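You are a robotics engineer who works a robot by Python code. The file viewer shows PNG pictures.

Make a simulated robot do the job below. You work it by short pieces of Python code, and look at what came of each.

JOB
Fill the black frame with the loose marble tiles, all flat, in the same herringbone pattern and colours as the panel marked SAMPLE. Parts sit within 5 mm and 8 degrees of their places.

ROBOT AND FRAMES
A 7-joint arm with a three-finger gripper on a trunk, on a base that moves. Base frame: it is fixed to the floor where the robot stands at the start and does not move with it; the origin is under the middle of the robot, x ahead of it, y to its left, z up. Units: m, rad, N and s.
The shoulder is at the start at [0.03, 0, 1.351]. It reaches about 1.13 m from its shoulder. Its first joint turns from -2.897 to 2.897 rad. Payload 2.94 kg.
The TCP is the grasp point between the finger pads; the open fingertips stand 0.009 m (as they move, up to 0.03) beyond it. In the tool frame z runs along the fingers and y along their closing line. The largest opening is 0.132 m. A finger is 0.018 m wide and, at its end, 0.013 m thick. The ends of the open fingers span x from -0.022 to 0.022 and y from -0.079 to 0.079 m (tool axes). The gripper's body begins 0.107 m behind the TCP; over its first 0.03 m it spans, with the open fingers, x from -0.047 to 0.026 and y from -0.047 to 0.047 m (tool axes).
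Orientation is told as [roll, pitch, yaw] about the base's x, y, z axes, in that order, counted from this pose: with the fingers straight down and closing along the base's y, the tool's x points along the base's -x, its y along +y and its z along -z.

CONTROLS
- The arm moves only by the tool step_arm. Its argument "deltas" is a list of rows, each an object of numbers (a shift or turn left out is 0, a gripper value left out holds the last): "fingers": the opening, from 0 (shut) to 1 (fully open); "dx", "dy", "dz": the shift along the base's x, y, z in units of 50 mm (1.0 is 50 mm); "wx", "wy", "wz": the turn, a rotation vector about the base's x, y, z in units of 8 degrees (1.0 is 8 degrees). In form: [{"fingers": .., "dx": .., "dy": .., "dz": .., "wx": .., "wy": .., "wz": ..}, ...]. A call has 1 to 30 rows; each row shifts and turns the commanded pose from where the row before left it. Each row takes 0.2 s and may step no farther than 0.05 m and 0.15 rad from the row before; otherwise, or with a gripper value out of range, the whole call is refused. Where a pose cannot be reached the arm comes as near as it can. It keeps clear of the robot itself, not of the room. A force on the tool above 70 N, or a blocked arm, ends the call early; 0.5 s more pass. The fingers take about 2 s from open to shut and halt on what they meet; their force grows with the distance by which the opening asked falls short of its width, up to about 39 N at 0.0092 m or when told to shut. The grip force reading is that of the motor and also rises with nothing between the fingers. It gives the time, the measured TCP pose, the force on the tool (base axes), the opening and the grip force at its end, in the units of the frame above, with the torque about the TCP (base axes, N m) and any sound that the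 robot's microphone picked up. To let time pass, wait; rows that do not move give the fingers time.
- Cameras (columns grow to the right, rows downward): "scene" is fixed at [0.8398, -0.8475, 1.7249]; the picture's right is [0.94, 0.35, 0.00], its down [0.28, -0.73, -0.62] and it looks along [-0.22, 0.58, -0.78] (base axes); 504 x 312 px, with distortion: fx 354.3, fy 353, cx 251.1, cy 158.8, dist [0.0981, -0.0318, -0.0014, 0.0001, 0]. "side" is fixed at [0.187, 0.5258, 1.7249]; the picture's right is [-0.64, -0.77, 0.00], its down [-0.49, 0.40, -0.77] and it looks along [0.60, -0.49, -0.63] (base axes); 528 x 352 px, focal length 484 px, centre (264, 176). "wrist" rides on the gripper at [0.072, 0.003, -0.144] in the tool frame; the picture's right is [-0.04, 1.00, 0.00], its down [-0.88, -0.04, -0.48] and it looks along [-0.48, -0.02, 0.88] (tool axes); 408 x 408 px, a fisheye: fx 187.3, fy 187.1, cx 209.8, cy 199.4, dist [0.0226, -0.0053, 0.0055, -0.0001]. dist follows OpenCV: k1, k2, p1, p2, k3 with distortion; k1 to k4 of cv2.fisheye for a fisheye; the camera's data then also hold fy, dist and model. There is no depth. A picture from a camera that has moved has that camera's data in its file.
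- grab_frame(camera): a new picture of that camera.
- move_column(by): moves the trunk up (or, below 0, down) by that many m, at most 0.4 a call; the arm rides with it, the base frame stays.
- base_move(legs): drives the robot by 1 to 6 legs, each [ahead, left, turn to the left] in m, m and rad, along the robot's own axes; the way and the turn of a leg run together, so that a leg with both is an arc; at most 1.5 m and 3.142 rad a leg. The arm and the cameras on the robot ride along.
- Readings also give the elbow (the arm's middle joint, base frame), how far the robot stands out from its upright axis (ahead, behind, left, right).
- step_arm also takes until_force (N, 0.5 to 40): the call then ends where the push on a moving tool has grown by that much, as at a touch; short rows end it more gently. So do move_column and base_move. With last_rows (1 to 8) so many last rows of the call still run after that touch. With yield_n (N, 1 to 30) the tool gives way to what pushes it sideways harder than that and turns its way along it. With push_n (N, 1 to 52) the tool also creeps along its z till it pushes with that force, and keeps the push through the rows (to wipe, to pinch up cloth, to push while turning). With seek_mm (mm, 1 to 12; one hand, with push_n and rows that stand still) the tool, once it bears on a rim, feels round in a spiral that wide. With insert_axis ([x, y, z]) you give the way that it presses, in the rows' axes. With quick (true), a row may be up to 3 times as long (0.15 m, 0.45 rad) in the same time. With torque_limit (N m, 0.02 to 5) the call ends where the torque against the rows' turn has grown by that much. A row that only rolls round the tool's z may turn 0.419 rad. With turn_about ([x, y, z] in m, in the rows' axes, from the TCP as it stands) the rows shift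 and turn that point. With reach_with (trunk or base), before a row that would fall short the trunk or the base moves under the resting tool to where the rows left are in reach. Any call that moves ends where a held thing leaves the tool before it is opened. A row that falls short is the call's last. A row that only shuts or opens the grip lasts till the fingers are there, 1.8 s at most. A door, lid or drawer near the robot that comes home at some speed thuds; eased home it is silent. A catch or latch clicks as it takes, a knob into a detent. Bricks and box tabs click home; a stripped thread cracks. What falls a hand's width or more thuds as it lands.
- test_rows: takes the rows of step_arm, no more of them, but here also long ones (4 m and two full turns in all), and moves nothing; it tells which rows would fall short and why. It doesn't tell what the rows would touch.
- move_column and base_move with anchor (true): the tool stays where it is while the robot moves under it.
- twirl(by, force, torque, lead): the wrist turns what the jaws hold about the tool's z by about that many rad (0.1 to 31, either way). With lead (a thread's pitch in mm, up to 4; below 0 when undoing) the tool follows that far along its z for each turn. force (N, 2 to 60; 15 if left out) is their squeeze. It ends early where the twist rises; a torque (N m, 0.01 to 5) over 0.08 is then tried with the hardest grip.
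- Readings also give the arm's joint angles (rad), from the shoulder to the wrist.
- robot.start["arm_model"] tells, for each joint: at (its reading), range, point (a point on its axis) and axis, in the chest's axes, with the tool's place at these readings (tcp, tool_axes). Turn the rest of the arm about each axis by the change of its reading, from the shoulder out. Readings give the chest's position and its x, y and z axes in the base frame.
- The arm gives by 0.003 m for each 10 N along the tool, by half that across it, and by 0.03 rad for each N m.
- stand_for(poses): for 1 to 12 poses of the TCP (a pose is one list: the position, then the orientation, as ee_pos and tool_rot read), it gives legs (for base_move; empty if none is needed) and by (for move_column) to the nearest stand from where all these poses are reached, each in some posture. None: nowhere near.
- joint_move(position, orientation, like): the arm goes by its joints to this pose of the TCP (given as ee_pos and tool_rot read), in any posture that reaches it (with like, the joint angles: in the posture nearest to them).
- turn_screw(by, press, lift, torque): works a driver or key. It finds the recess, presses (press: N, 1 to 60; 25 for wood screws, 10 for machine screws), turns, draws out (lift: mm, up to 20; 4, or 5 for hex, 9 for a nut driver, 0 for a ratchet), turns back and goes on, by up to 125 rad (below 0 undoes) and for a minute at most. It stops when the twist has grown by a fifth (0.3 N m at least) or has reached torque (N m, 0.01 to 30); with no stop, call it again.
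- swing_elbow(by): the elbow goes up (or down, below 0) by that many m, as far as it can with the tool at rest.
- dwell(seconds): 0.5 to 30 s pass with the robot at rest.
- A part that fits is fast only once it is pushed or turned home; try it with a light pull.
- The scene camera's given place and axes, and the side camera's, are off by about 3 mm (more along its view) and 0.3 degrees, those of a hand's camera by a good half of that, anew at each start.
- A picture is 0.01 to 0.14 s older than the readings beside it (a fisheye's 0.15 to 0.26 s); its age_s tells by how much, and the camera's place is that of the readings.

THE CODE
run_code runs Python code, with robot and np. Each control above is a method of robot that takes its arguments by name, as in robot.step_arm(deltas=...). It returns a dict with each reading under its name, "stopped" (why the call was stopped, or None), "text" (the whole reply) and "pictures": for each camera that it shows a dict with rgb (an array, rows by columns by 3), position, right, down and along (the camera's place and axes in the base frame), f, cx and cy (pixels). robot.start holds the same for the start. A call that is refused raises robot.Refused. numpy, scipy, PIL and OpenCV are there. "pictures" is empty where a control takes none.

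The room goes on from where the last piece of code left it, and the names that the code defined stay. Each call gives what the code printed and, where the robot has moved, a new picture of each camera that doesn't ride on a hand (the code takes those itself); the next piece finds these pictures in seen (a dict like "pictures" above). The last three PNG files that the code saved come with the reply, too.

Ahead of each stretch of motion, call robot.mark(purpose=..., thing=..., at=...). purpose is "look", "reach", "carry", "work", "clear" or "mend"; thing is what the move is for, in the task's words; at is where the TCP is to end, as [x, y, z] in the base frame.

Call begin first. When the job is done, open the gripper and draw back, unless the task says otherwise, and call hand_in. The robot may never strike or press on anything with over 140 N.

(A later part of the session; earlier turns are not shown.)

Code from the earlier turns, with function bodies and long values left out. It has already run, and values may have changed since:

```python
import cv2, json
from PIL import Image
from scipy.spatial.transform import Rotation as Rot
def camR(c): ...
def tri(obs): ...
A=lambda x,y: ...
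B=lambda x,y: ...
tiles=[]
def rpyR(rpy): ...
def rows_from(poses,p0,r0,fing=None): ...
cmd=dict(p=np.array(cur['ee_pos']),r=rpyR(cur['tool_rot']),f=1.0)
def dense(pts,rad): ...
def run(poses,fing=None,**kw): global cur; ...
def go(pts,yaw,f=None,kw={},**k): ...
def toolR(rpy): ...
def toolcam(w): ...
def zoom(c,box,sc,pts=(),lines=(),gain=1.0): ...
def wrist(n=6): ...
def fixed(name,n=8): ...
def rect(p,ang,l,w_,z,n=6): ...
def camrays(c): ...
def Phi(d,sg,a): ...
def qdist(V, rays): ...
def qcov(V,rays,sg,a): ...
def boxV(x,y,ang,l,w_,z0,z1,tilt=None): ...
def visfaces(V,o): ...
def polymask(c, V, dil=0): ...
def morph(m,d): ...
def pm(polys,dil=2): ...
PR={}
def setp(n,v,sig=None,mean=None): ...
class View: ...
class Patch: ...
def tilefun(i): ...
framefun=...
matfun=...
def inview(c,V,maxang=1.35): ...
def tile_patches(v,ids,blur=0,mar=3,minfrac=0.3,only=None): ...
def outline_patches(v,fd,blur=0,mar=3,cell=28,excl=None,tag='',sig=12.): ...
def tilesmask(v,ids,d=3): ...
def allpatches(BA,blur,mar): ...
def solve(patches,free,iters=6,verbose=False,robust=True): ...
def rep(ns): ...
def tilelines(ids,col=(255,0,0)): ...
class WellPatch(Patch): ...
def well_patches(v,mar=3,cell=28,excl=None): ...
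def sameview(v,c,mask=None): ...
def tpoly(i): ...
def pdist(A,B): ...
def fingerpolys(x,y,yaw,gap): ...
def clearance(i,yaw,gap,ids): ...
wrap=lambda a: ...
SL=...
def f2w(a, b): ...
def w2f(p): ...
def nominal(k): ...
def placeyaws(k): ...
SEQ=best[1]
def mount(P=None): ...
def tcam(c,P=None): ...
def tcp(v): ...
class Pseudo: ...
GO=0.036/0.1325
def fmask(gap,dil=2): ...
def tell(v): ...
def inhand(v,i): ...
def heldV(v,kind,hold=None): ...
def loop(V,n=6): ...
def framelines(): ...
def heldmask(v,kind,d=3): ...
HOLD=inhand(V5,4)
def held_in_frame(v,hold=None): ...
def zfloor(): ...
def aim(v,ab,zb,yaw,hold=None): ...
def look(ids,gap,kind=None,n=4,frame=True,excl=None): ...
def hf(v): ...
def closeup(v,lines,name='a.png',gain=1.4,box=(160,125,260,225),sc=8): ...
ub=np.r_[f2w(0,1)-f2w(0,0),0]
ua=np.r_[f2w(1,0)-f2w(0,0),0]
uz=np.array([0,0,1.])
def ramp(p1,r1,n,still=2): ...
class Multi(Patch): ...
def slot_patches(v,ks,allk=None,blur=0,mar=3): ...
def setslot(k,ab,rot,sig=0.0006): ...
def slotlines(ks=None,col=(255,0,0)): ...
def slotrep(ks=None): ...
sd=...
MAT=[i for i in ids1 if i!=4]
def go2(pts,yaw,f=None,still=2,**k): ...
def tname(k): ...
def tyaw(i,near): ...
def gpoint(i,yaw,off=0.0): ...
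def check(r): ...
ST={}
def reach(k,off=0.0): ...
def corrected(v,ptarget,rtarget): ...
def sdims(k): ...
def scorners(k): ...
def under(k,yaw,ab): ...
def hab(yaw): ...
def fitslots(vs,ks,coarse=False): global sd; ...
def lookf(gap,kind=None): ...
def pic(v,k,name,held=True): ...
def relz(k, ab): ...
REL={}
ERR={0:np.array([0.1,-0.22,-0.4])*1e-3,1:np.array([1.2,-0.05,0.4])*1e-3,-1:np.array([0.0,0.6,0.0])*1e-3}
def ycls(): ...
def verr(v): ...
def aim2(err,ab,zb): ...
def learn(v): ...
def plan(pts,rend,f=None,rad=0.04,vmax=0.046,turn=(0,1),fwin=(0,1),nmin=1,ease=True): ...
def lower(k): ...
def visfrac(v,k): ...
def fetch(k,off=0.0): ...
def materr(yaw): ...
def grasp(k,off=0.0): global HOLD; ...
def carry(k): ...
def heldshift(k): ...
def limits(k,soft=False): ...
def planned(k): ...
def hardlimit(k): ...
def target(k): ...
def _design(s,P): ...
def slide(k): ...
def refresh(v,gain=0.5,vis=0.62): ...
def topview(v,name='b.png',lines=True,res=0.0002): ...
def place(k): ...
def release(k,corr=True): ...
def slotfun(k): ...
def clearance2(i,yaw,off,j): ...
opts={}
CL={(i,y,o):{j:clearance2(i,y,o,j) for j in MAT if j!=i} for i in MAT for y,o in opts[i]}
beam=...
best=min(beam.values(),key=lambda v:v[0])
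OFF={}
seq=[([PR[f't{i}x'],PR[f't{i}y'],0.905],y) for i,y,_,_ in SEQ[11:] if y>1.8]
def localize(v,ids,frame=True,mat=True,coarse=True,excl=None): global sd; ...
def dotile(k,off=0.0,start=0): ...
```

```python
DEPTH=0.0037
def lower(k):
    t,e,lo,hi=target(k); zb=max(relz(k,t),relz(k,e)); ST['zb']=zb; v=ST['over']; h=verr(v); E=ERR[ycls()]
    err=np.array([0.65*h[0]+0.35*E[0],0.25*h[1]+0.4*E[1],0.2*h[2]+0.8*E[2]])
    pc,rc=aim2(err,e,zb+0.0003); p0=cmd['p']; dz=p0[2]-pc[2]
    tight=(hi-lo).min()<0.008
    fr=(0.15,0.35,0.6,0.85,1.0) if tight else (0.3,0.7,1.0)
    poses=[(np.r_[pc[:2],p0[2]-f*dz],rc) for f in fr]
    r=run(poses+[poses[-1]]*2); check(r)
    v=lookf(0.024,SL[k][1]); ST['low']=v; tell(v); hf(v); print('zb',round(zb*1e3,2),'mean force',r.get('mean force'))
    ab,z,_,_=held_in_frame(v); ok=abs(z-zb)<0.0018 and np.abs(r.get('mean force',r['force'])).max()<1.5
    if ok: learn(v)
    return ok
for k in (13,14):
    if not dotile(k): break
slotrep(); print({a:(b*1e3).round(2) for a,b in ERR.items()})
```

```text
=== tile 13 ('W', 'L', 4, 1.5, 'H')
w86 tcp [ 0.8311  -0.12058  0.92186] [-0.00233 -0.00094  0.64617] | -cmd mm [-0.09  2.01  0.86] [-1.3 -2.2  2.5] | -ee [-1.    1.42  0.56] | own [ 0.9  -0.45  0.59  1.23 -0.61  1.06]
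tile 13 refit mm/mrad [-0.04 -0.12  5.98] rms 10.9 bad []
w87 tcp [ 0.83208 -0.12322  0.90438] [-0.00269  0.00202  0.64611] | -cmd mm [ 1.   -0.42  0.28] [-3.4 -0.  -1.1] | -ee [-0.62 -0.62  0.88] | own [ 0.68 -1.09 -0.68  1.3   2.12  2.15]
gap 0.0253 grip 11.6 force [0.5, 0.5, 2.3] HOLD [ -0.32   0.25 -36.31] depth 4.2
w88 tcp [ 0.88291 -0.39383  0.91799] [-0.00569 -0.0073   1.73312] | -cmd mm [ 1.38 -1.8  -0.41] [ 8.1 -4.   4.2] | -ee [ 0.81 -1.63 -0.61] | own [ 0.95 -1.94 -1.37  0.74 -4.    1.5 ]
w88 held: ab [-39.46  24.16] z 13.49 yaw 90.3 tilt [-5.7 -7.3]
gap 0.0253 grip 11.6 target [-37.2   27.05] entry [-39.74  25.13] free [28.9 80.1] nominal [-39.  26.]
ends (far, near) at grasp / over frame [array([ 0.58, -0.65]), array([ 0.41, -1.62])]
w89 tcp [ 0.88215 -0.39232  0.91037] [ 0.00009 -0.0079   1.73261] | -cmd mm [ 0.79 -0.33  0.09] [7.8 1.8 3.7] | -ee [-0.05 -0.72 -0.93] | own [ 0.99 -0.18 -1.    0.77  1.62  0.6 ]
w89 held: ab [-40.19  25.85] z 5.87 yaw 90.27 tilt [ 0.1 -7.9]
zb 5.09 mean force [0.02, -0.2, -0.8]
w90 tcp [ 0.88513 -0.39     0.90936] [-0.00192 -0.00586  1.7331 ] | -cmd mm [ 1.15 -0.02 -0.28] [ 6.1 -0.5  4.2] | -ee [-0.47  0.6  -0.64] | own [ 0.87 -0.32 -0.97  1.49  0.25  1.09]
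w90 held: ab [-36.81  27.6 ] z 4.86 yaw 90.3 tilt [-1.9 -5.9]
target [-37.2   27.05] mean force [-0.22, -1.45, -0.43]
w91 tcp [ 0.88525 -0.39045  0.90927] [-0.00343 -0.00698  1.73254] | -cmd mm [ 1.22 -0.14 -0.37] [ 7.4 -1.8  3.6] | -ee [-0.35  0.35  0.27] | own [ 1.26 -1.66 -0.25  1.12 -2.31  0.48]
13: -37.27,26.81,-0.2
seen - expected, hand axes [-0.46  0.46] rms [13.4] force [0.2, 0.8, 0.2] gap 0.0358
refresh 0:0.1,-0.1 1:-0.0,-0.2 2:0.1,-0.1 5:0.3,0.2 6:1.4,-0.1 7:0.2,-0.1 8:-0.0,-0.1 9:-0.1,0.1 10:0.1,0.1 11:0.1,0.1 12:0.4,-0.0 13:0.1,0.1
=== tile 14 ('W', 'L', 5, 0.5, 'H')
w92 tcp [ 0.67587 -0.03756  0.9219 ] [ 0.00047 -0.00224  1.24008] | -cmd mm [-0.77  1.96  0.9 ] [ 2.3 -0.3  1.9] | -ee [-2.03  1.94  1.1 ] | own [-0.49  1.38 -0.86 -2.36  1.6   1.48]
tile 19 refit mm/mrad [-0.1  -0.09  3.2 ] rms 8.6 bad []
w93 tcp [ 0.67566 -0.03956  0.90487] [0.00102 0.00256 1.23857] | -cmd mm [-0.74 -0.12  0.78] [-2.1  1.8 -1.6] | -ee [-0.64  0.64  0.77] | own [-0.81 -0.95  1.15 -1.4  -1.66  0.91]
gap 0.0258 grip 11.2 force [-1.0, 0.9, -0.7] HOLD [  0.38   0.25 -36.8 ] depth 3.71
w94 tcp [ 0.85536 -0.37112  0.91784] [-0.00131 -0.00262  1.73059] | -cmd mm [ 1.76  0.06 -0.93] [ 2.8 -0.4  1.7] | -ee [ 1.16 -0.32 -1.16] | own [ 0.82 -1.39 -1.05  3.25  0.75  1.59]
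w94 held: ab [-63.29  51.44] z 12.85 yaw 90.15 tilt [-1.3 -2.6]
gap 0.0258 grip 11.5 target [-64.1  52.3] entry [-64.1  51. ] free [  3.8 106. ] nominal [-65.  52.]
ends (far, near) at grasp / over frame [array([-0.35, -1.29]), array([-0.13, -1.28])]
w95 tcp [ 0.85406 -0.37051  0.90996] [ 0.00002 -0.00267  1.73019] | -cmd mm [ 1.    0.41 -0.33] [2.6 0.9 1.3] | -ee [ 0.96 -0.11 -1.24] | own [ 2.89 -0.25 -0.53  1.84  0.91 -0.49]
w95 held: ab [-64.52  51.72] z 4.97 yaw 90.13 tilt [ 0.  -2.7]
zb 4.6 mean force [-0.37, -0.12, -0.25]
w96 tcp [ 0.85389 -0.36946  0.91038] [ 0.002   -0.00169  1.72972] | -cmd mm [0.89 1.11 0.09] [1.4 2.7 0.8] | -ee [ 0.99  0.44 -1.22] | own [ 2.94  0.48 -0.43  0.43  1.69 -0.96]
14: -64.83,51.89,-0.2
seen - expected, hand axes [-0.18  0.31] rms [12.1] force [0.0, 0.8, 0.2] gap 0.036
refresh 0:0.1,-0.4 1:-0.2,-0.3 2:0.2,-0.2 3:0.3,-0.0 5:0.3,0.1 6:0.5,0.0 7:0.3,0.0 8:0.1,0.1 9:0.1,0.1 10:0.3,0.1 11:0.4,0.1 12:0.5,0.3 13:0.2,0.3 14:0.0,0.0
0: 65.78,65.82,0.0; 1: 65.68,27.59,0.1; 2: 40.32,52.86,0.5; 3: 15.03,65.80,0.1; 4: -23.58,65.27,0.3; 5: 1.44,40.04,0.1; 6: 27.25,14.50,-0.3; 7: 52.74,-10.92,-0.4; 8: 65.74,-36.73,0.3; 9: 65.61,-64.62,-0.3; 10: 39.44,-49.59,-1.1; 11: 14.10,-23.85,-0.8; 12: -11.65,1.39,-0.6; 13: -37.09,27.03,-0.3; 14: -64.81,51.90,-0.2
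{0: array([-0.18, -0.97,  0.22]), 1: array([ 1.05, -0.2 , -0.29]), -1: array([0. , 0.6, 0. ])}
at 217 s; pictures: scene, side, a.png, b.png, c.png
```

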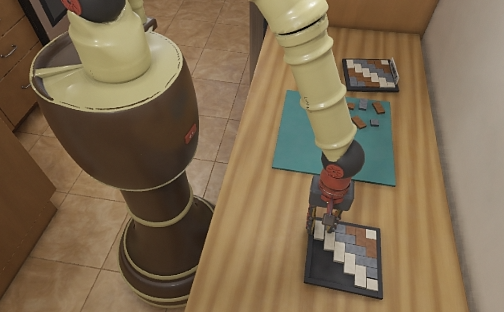

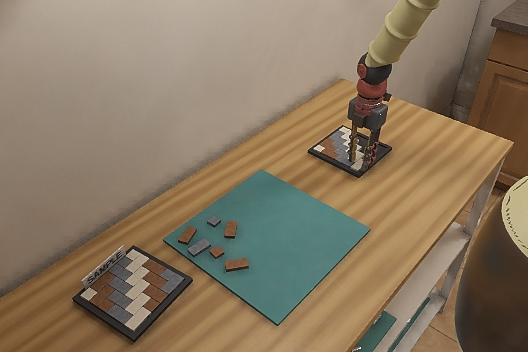

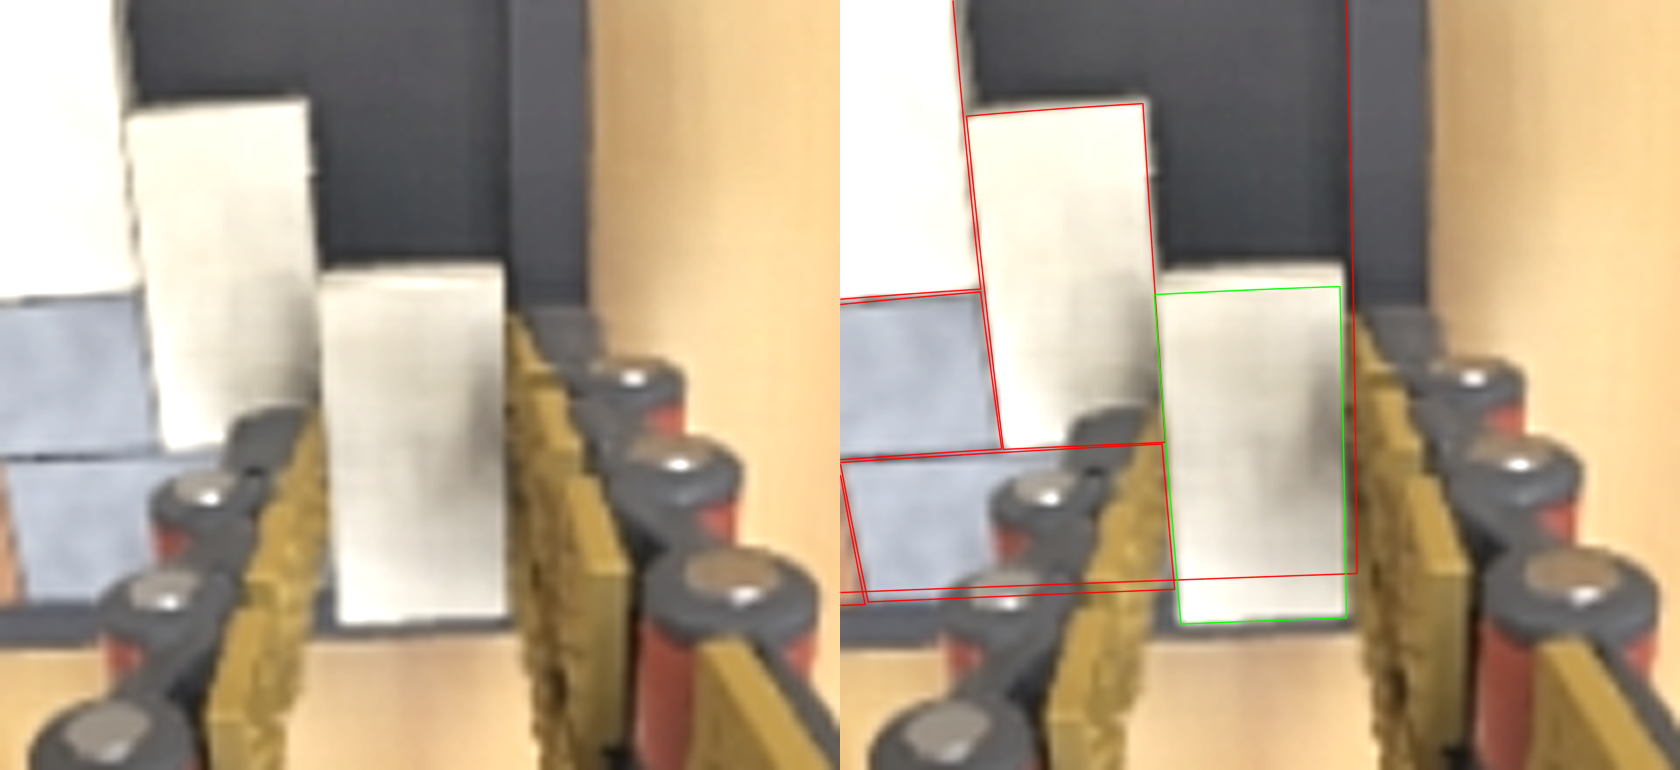

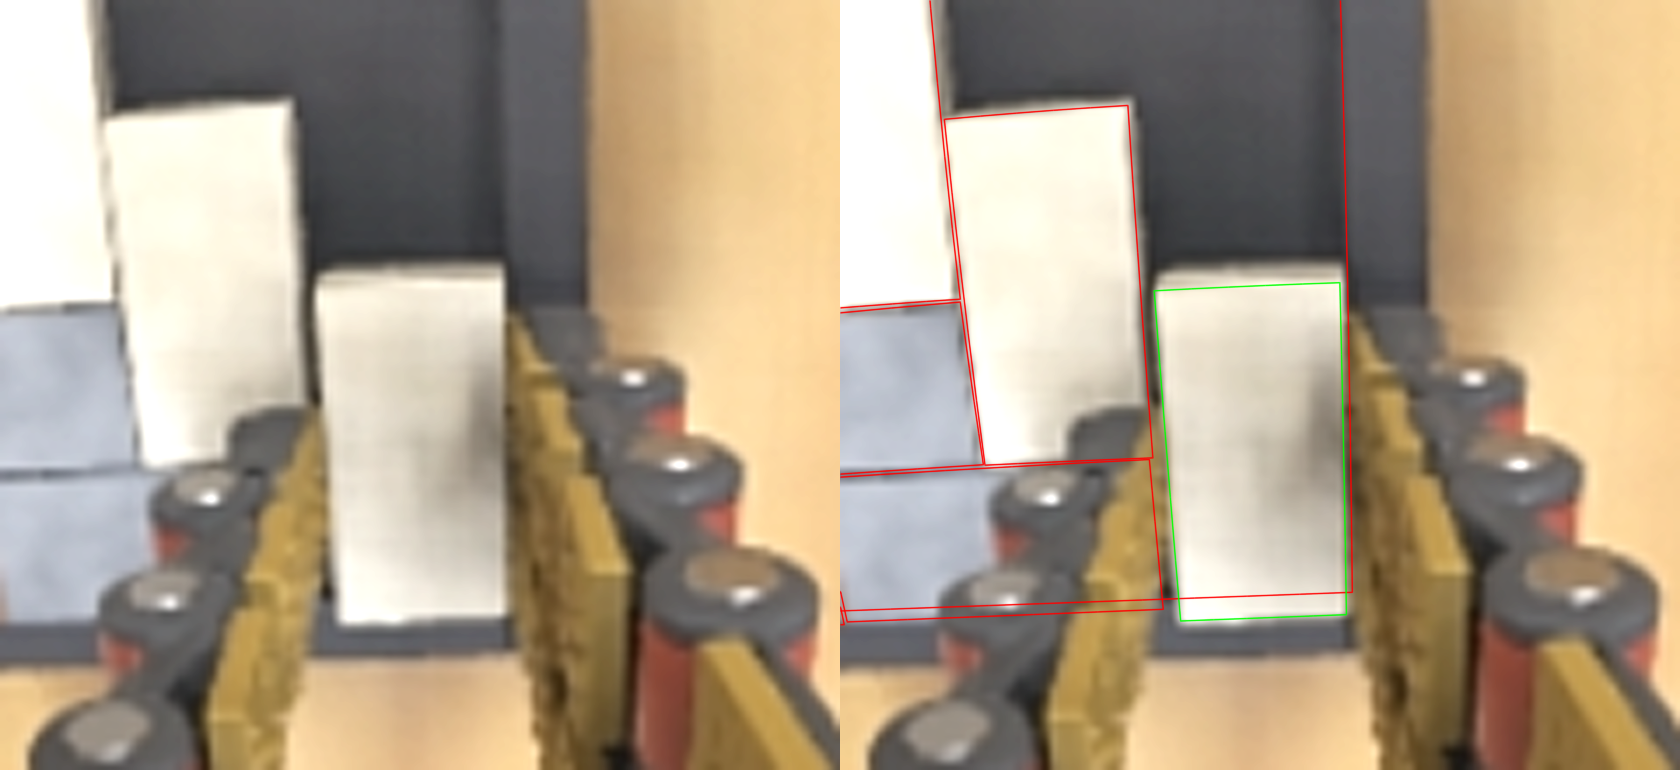

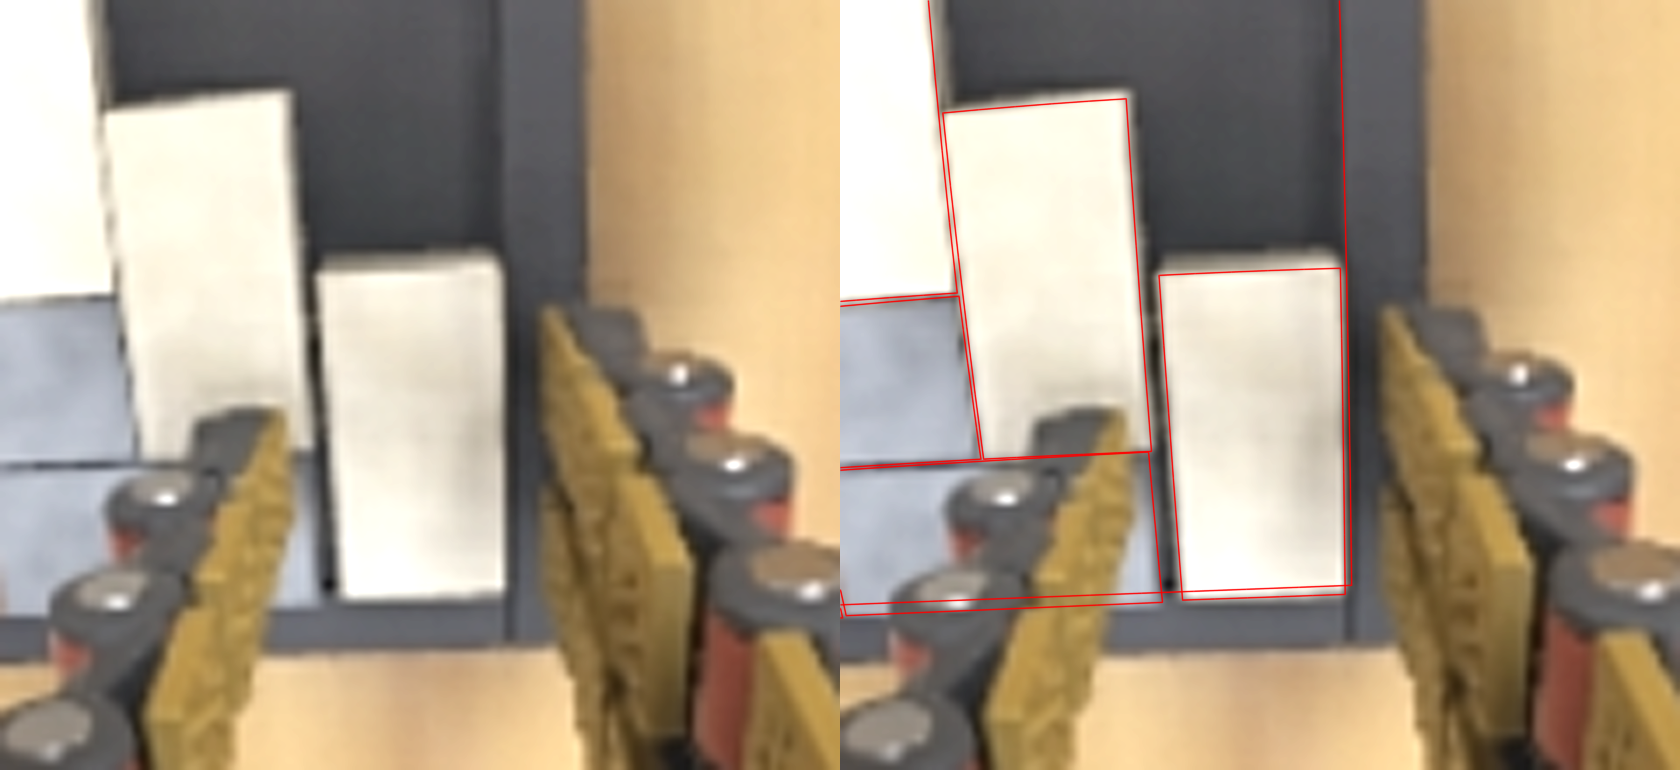

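```python
i=11
for yg in (0,np.pi,np.pi/2,-np.pi/2):
    yaw=tyaw(i,yg); print('yaw',round(np.degrees(yaw),1))
    for off in (0,-0.002,-0.003):
        row=[]
        for lat in (0.0015,0,-0.0015,-0.0025):
            xy=gpoint(i,yaw,off)+lat*np.array([-np.sin(yaw),np.cos(yaw)])
            row.append(min((round(float(pdist(f,tpoly(j)))*1e3,1),j) for f in fingerpolys(xy[0],xy[1],yaw,0.036) for j in MAT if j!=i))
        print(off,row)
im=np.full((700,700,3),255,np.uint8); tf=lambda C:np.round(np.c_[(0.20-C[:,1])/0.0003,(0.96-C[:,0])/0.0003]).astype(np.int32)
for j in MAT: cv2.polylines(im,[tf(tpoly(j))],True,(0,0,0),2); cv2.putText(im,str(j),tuple(int(v) for v in tf(tpoly(j).mean(0)[None])[0]),0,0.7,(0,0,0),2)
for k in (15,17):
    i,y,_,_=SEQ[k]; xy=gpoint(i,y,OFF[k])
    for f in fingerpolys(xy[0],xy[1],y,0.036): cv2.polylines(im,[tf(f)],True,(255,0,0),1)
Image.fromarray(im).save('a.png')
```

```text
yaw -0.4
0 [(2.6, 6), (2.7, 6), (2.8, 6), (2.9, 6)]
-0.002 [(4.6, 6), (4.7, 6), (4.8, 6), (4.9, 6)]
-0.003 [(5.6, 6), (5.7, 6), (5.8, 6), (5.9, 6)]
yaw 179.6
0 [(11.6, 6), (10.1, 6), (8.6, 6), (7.6, 6)]
-0.002 [(11.0, 7), (10.1, 6), (8.6, 6), (7.6, 6)]
-0.003 [(10.3, 7), (10.1, 6), (8.6, 6), (7.6, 6)]
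yaw 89.6
0 [(-2.9, 6), (-4.4, 6), (-5.9, 6), (-6.8, 6)]
-0.002 [(-2.7, 6), (-4.2, 6), (-5.7, 6), (-6.7, 6)]
-0.003 [(-2.6, 6), (-4.1, 6), (-5.6, 6), (-6.6, 6)]
yaw -90.4
0 [(-7.0, 6), (-5.5, 6), (-4.0, 6), (-3.0, 6)]
-0.002 [(-7.1, 6), (-5.6, 6), (-4.2, 6), (-3.2, 6)]
-0.003 [(-7.2, 6), (-5.7, 6), (-4.2, 6), (-3.2, 6)]
at 217 s; pictures: a.png
```

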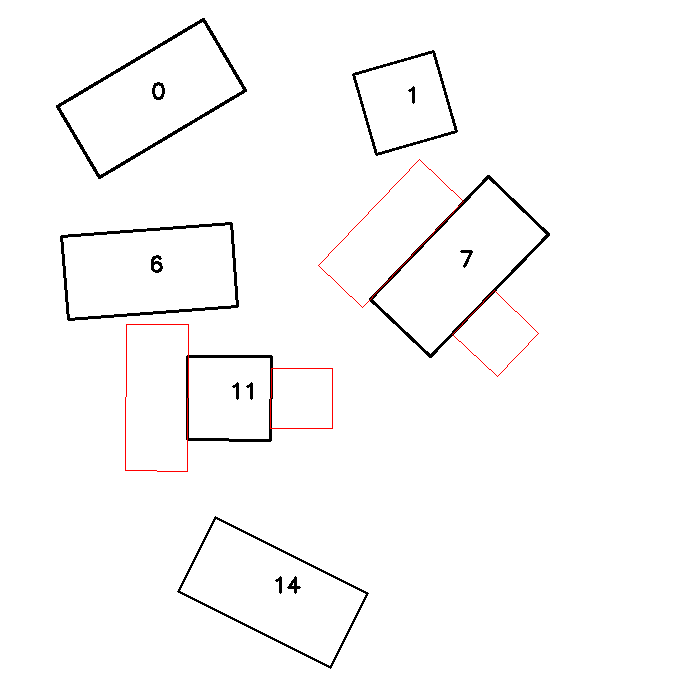

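```python
SEQ[15]=(11,SEQ[15][1],PR['fa']+np.pi/2,0); OFF[15]=-0.0015
q16,q17,q18=SEQ[16],SEQ[17],SEQ[18]
SEQ[16],SEQ[18]=q18,q16; OFF[16]=0; OFF[18]=0
print([(k,SEQ[k][0],round(np.degrees(SEQ[k][1])),round(np.degrees(SEQ[k][2])),OFF[k]) for k in range(15,21)])
ERR[0]=np.array([0.45,-0.7,0.3])*1e-3
print(dotile(15,OFF[15]))
slotrep(); print({a:(b*1e3).round(2) for a,b in ERR.items()})
```

```text
[(15, 11, 0, 99, -0.0015), (16, 14, 63, 9, 0), (17, 7, -44, 9, -0.007), (18, 0, -59, 9, 0), (19, 1, 16, 99, 0), (20, 6, 95, 99, 0)]
=== tile 15 ('B', 'S', 5, 2, 'S')
w97 tcp [0.83922 0.1328  0.9219 ] [-0.00749 -0.00051 -0.00321] | -cmd mm [0.04 1.39 0.9 ] [-7.5 -0.5  3.6] | -ee [-2.48  3.4   0.5 ] | own [-0.84  2.91  0.03  0.01  1.63  0.53]
tile 11 refit mm/mrad [  0.47  -0.1  -27.46] rms 8.0 bad []
w98 tcp [0.83848 0.13187 0.90497] [-0.00551  0.00145 -0.0192 ] | -cmd mm [-0.92  0.97  0.73] [-5.5  1.6  4.1] | -ee [-1.22  1.87 -0.23] | own [ 0.38  2.04 -0.25 -0.2   0.86  0.22]
gap 0.0253 grip 14.7 force [-1.1, -0.1, 0.5] HOLD [  2.55   0.25 -36.9 ] depth 3.62
w99 tcp [ 0.85952 -0.41392  0.91973] [-0.00061 -0.0057   1.73172] | -cmd mm [-0.54 -1.73  0.86] [5.7 0.8 2.8] | -ee [-1.28 -0.52 -0.17] | own [ 1.44 -0.59  0.22  1.04 -0.4  -0.34]
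w99 held: ab [-65.9  10.8] z 14.67 yaw 90.22 tilt [-0.6 -5.7]
gap 0.0253 grip 15.5 target [-64.1  14.2] entry [-64.1   11.85] free [ 3.8 79.9] nominal [-65.  13.]
ends (far, near) at grasp / over frame [array([-0.14,  0.03]), array([0.23, 0.66])]
w100 tcp [ 0.86201 -0.41204  0.91067] [-0.00139 -0.00527  1.73192] | -cmd mm [ 0.91 -0.16  0.72] [ 5.4 -0.   3. ] | -ee [-0.19 -0.24  0.77] | own [ 0.72 -1.08  0.19  1.73  0.74  2.09]
w100 held: ab [-63.12  12.25] z 5.6 yaw 90.23 tilt [-1.4 -5.3]
zb 4.5 mean force [-0.05, 0.32, -0.05]
w101 tcp [ 0.86073 -0.40962  0.90911] [ 0.00115 -0.00436  1.73177] | -cmd mm [ 0.93  0.28 -0.06] [4.1 2.3 2.9] | -ee [ 0.03 -0.22  1.41] | own [ 1.97  0.24 -0.4   1.28  2.3   0.19]
w101 held: ab [-64.1   14.81] z 4.04 yaw 90.22 tilt [ 1.2 -4.4]
target [-64.1  14.2] mean force [0.1, -0.4, -0.32]
w102 tcp [ 0.86043 -0.40931  0.90944] [ 0.00268 -0.00482  1.73137] | -cmd mm [ 0.57  0.96 -0.05] [4.3 3.9 2.5] | -ee [ 0.03 -0.11  1.44] | own [ 1.97  0.41 -0.29  1.16  3.01 -0.01]
15: -64.77,13.60,-0.4
seen - expected, hand axes [-0.84  0.67] rms [11.5] force [0.2, -0.1, -0.1] gap 0.0353
refresh 0:-0.0,0.0 1:0.2,-0.1 2:0.5,-0.0 6:0.4,0.1 7:0.2,0.1 8:0.1,0.1 9:0.1,0.1 10:0.2,0.0 11:0.3,0.1 12:0.3,0.2 14:-0.1,1.3 15:0.0,0.7
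True
0: 65.77,65.85,0.2; 1: 65.76,27.54,-0.0; 2: 40.55,52.85,0.4; 3: 15.03,65.80,0.1; 4: -23.58,65.27,0.3; 5: 1.44,40.04,0.1; 6: 27.45,14.56,-0.3; 7: 52.82,-10.89,-0.6; 8: 65.80,-36.68,-0.1; 9: 65.66,-64.60,-0.1; 10: 39.55,-49.59,-1.2; 11: 14.23,-23.82,-0.7; 12: -11.52,1.51,-0.7; 13: -37.09,27.03,-0.3; 14: -64.88,53.00,0.1; 15: -64.76,13.96,-0.5
{0: array([ 0.45, -0.7 ,  0.3 ]), 1: array([ 0.99, -0.07, -0.04]), -1: array([0. , 0.6, 0. ])}
at 233 s; pictures: scene, side, a.png, b.png, c.png
```

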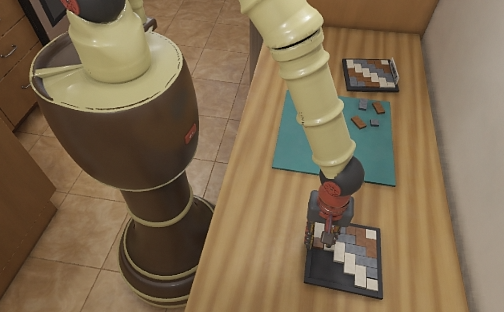

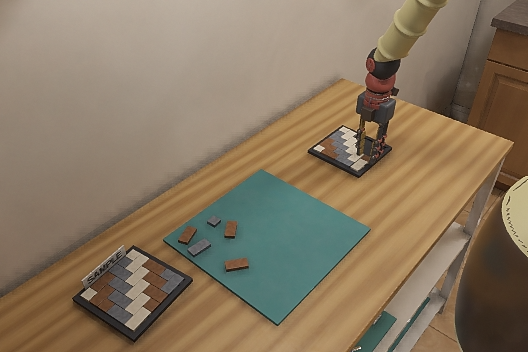

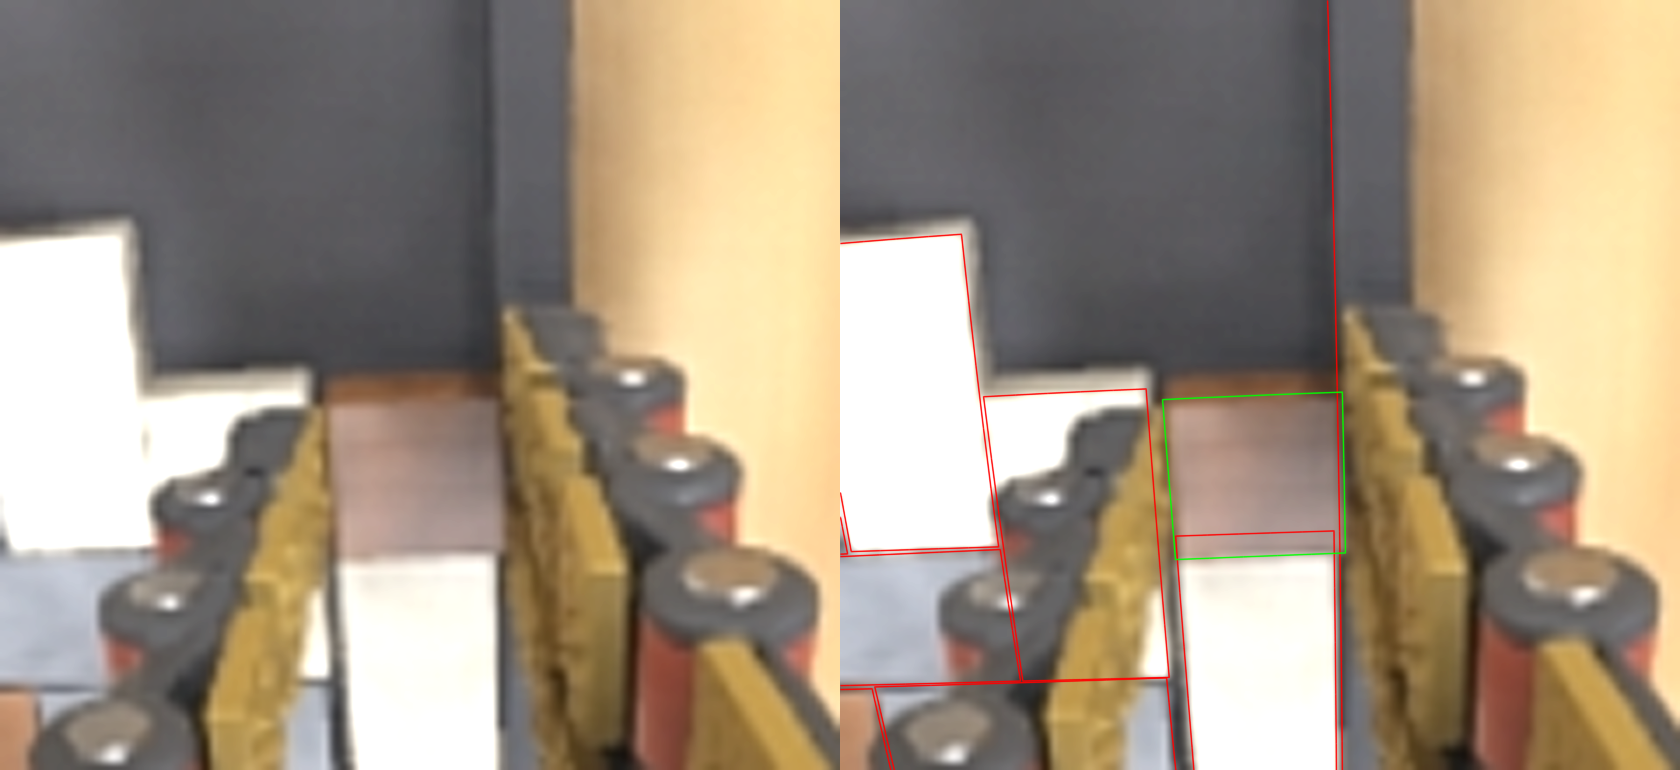

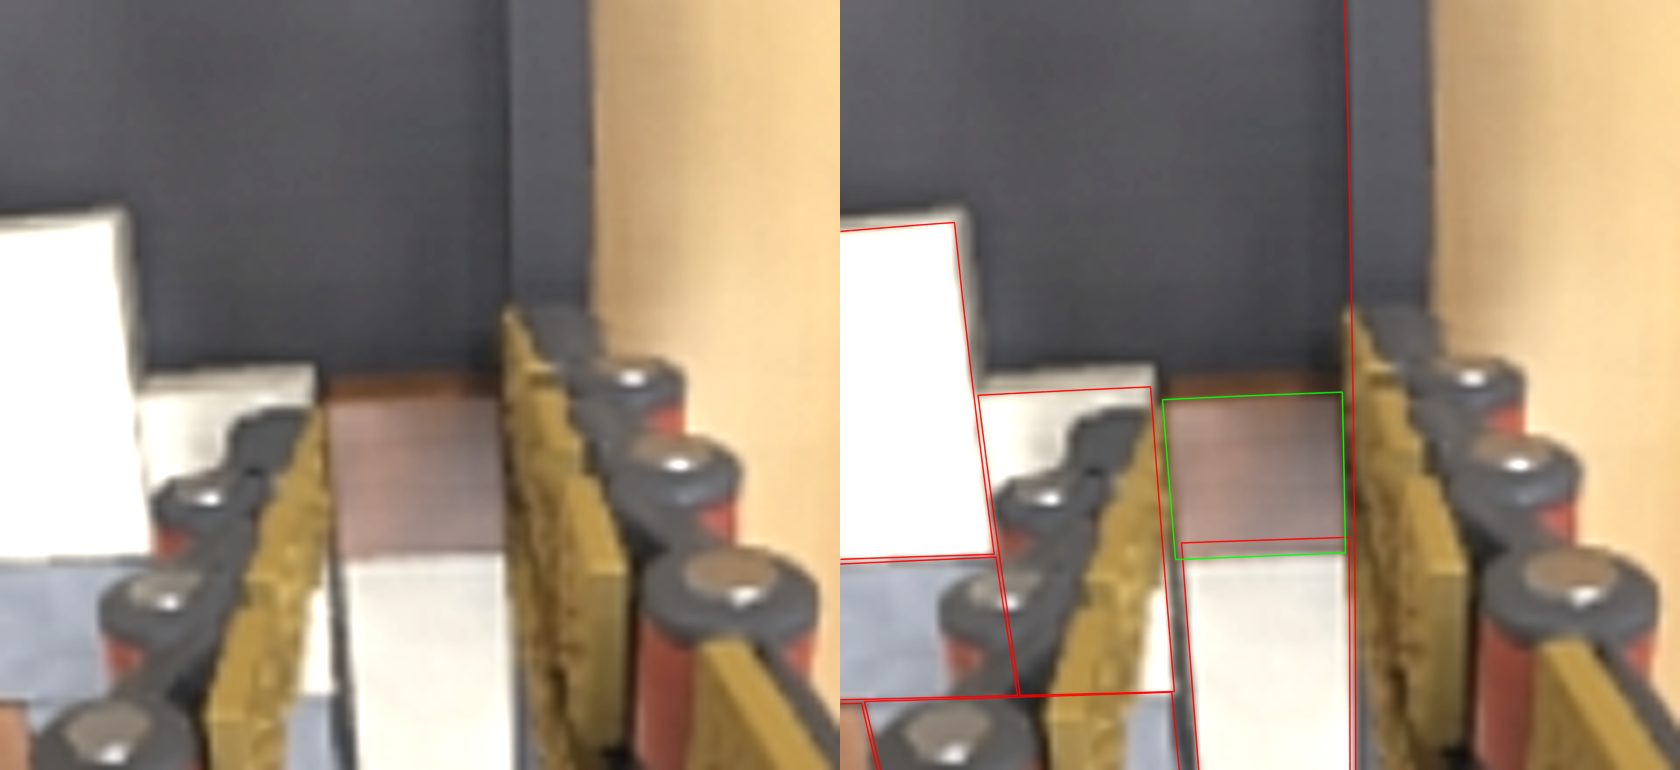

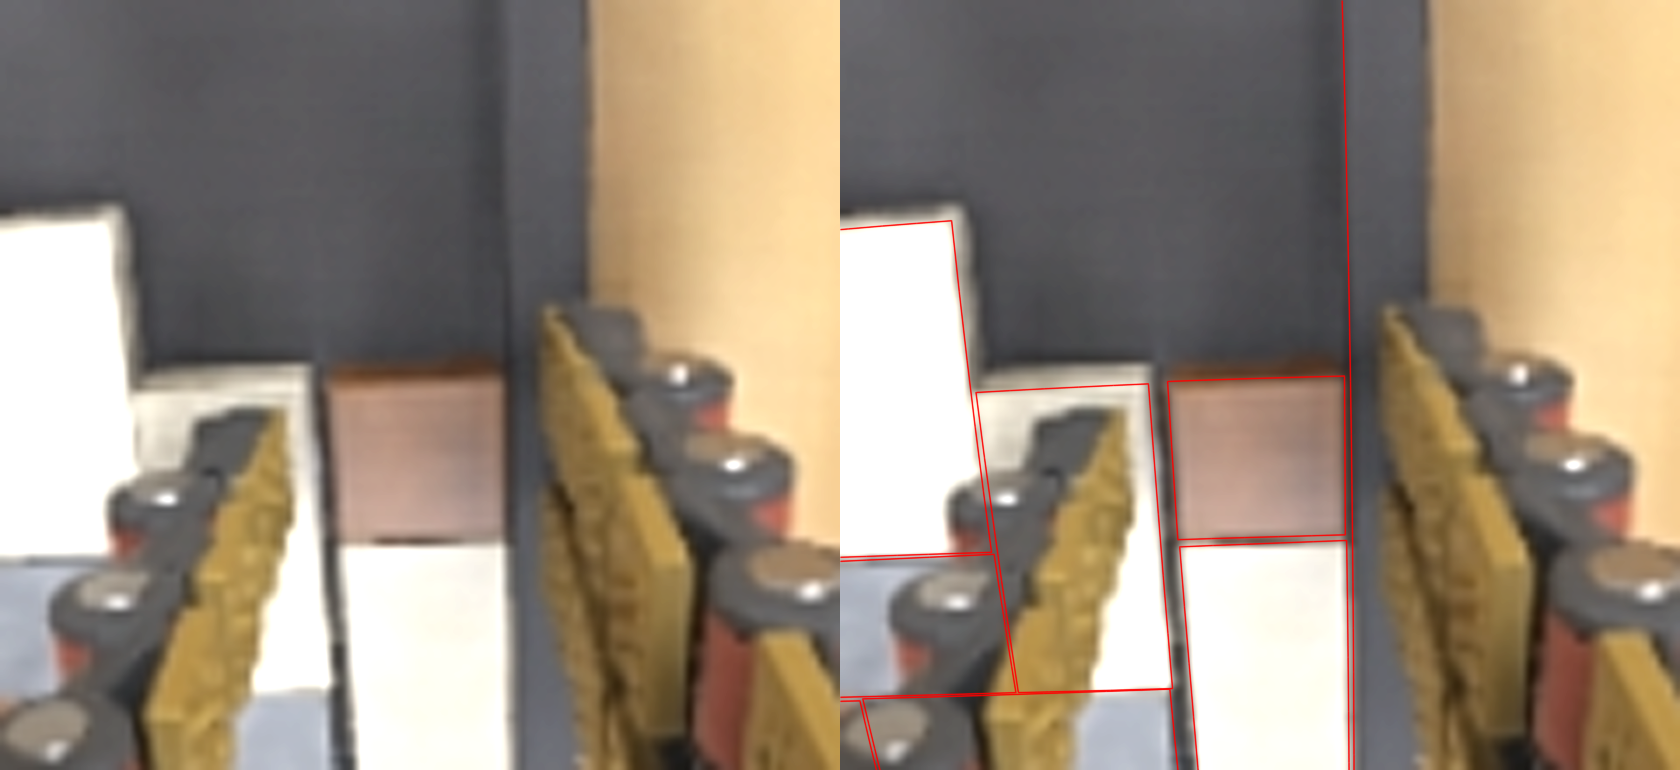

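```python
def target(k):
    lo,hi=limits(k); n=nominal(k); hl=hardlimit(k); t=np.minimum(planned(k)+0.0002,hl-0.0007); e=np.zeros(2)
    for ax in (0,1):
        last=n[ax]-lo[ax]<0.005
        if last: c=(lo[ax]+hi[ax])/2; t[ax]=c+0.0003; e[ax]=c-(0.0004,0.0001)[ax]
        else: e[ax]=min(t[ax],hi[ax]-(0.0026,0.0020)[ax])
    return t,e,lo,hi
for k in (16,17):
    if not dotile(k,OFF[k]): break
slotrep(); print({a:(b*1e3).round(2) for a,b in ERR.items()})
```

```text
=== tile 16 ('B', 'L', 4.5, 3, 'V')
w103 tcp [0.78248 0.1202  0.92306] [ 0.00205 -0.00016  1.11032] | -cmd mm [0.09 1.88 2.06] [1.1 1.8 3.3] | -ee [-0.02  1.3   1.26] | own [ 1.55  2.08  1.06 -1.85  6.99  0.06]
tile 14 refit mm/mrad [ -0.23   0.08 -13.45] rms 7.0 bad []
w104 tcp [0.78175 0.11845 0.90499] [0.00044 0.00297 1.10044] | -cmd mm [-0.33  0.08  1.19] [-2.4  1.7  1.5] | -ee [-2.95  1.05  1.19] | own [ 0.1   0.78  0.8  -4.02  3.03  0.1 ]
gap 0.025 grip 11.7 force [1.6, -0.3, -0.6] HOLD [  0.26   0.25 -36.92] depth 3.59
w105 tcp [ 0.87755 -0.43258  0.91876] [-0.00434 -0.0051   0.16528] | -cmd mm [ 1.7  -0.3   0.45] [-3.5 -5.2  7.2] | -ee [-0.95  1.02  0.76] | own [-1.39  0.33 -1.62 -1.22 -5.79  0.8 ]
w105 held: ab [-50.33 -13.12] z 13.65 yaw 0.47 tilt [-4.3 -5.1]
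gap 0.025 grip 11.7 target [-51.11 -11.5 ] entry [-51.81 -13.16] free [ 3.2 54.8] nominal [-52. -13.]
ends (far, near) at grasp / over frame [array([ 0.35, -0.32]), array([ 0.08, -0.83])]
w106 tcp [ 0.87432 -0.43238  0.90939] [-0.00897 -0.03115  0.16309] | -cmd mm [-0.91  0.21 -0.17] [ -3.9 -31.7   4.8] | -ee [-2.08  1.12 -0.01] | own [ -5.7   -0.67  -3.53  -0.67 -31.68  -3.34]
w106 held: ab [-52.72 -12.59] z 4.3 yaw 0.34 tilt [ -9.  -31.1]
zb 4.48 mean force [-0.33, 0.19, -0.49]
w107 tcp [ 0.87744 -0.43157  0.91028] [-0.00503 -0.0037   0.16536] | -cmd mm [ 0.   -0.43  0.67] [-4.4 -4.   7.2] | -ee [-0.96 -0.57  0.68] | own [-0.62 -0.33 -1.4   0.2  -4.43  0.24]
w107 held: ab [-50.53 -12.12] z 5.17 yaw 0.47 tilt [-5.  -3.7]
target [-51.11 -11.5 ] mean force [0.16, -0.04, -0.48]
w108 tcp [ 0.8767  -0.43081  0.90935] [-0.0026  -0.00361  0.16462] | -cmd mm [-0.34  0.   -0.27] [-2.  -3.5  6.5] | -ee [-1.   -0.51  0.25] | own [-0.7  -0.27 -1.22  1.   -4.17 -1.12]
16: -51.93,-10.94,1.3
seen - expected, hand axes [-1.05  0.81] rms [9.2] force [0.1, 0.1, -0.8] gap 0.0362
refresh 7:-0.0,-0.1 8:0.1,-0.3 9:0.2,-0.4 11:0.0,-0.1 14:-0.3,-0.3 15:-0.4,-0.0 16:-0.0,0.1
=== tile 17 ('B', 'L', 3.5, 4, 'V')
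w109 tcp [0.87359 0.07089 0.92264] [-0.00471  0.00064 -0.76073] | -cmd mm [-1.48  3.75  1.64] [-3.   3.7  2.9] | -ee [-1.41  3.49  1.44] | own [-0.26  2.34 -0.33  0.59  2.2   1.12]
tile 7 refit mm/mrad [ -0.    -0.51 -10.86] rms 8.8 bad []
w110 tcp [0.87385 0.0676  0.90511] [-0.00374 -0.00095 -0.76983] | -cmd mm [-1.49  2.2   1.22] [-3.3  1.9  0.3] | -ee [-2.15  2.3   1.51] | own [-0.88  0.85  0.62  0.45  1.22  0.44]
gap 0.0251 grip 11.6 force [-0.9, 0.1, -0.3] HOLD [  8.38   0.25 -37.05] depth 3.47
w111 tcp [ 0.89651 -0.45369  0.91939] [-0.00327 -0.00757  0.15749] | -cmd mm [-0.6   1.3   0.96] [-2.  -7.5 -0.6] | -ee [-0.49 -0.99  0.89] | own [-0.62 -1.52  1.33 -0.01 -4.03 -0.62]
w111 held: ab [-26.7  -36.89] z 14.22 yaw 0.02 tilt [-3.3 -7.6]
gap 0.0251 grip 11.8 target [-24.35 -37.2 ] entry [-26.58 -38.62] free [29.  29.4] nominal [-26. -39.]
STOP after carry
0: 65.77,65.85,0.2; 1: 65.76,27.54,-0.0; 2: 40.55,52.85,0.4; 3: 15.03,65.80,0.1; 4: -23.58,65.27,0.3; 5: 1.44,40.04,0.1; 6: 27.45,14.56,-0.3; 7: 52.82,-10.91,-0.6; 8: 65.85,-36.81,0.7; 9: 65.76,-64.79,-0.3; 10: 39.55,-49.59,-1.2; 11: 14.23,-23.85,-0.5; 12: -11.52,1.51,-0.7; 13: -37.09,27.03,-0.3; 14: -65.03,52.83,0.2; 15: -64.98,13.94,-0.2; 16: -51.94,-10.89,1.4
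{0: array([ 0.08, -0.46,  0.3 ]), 1: array([ 0.99, -0.07, -0.04]), -1: array([0. , 0.6, 0. ])}
at 260 s; pictures: scene, side, b.png, c.png, a.png
```

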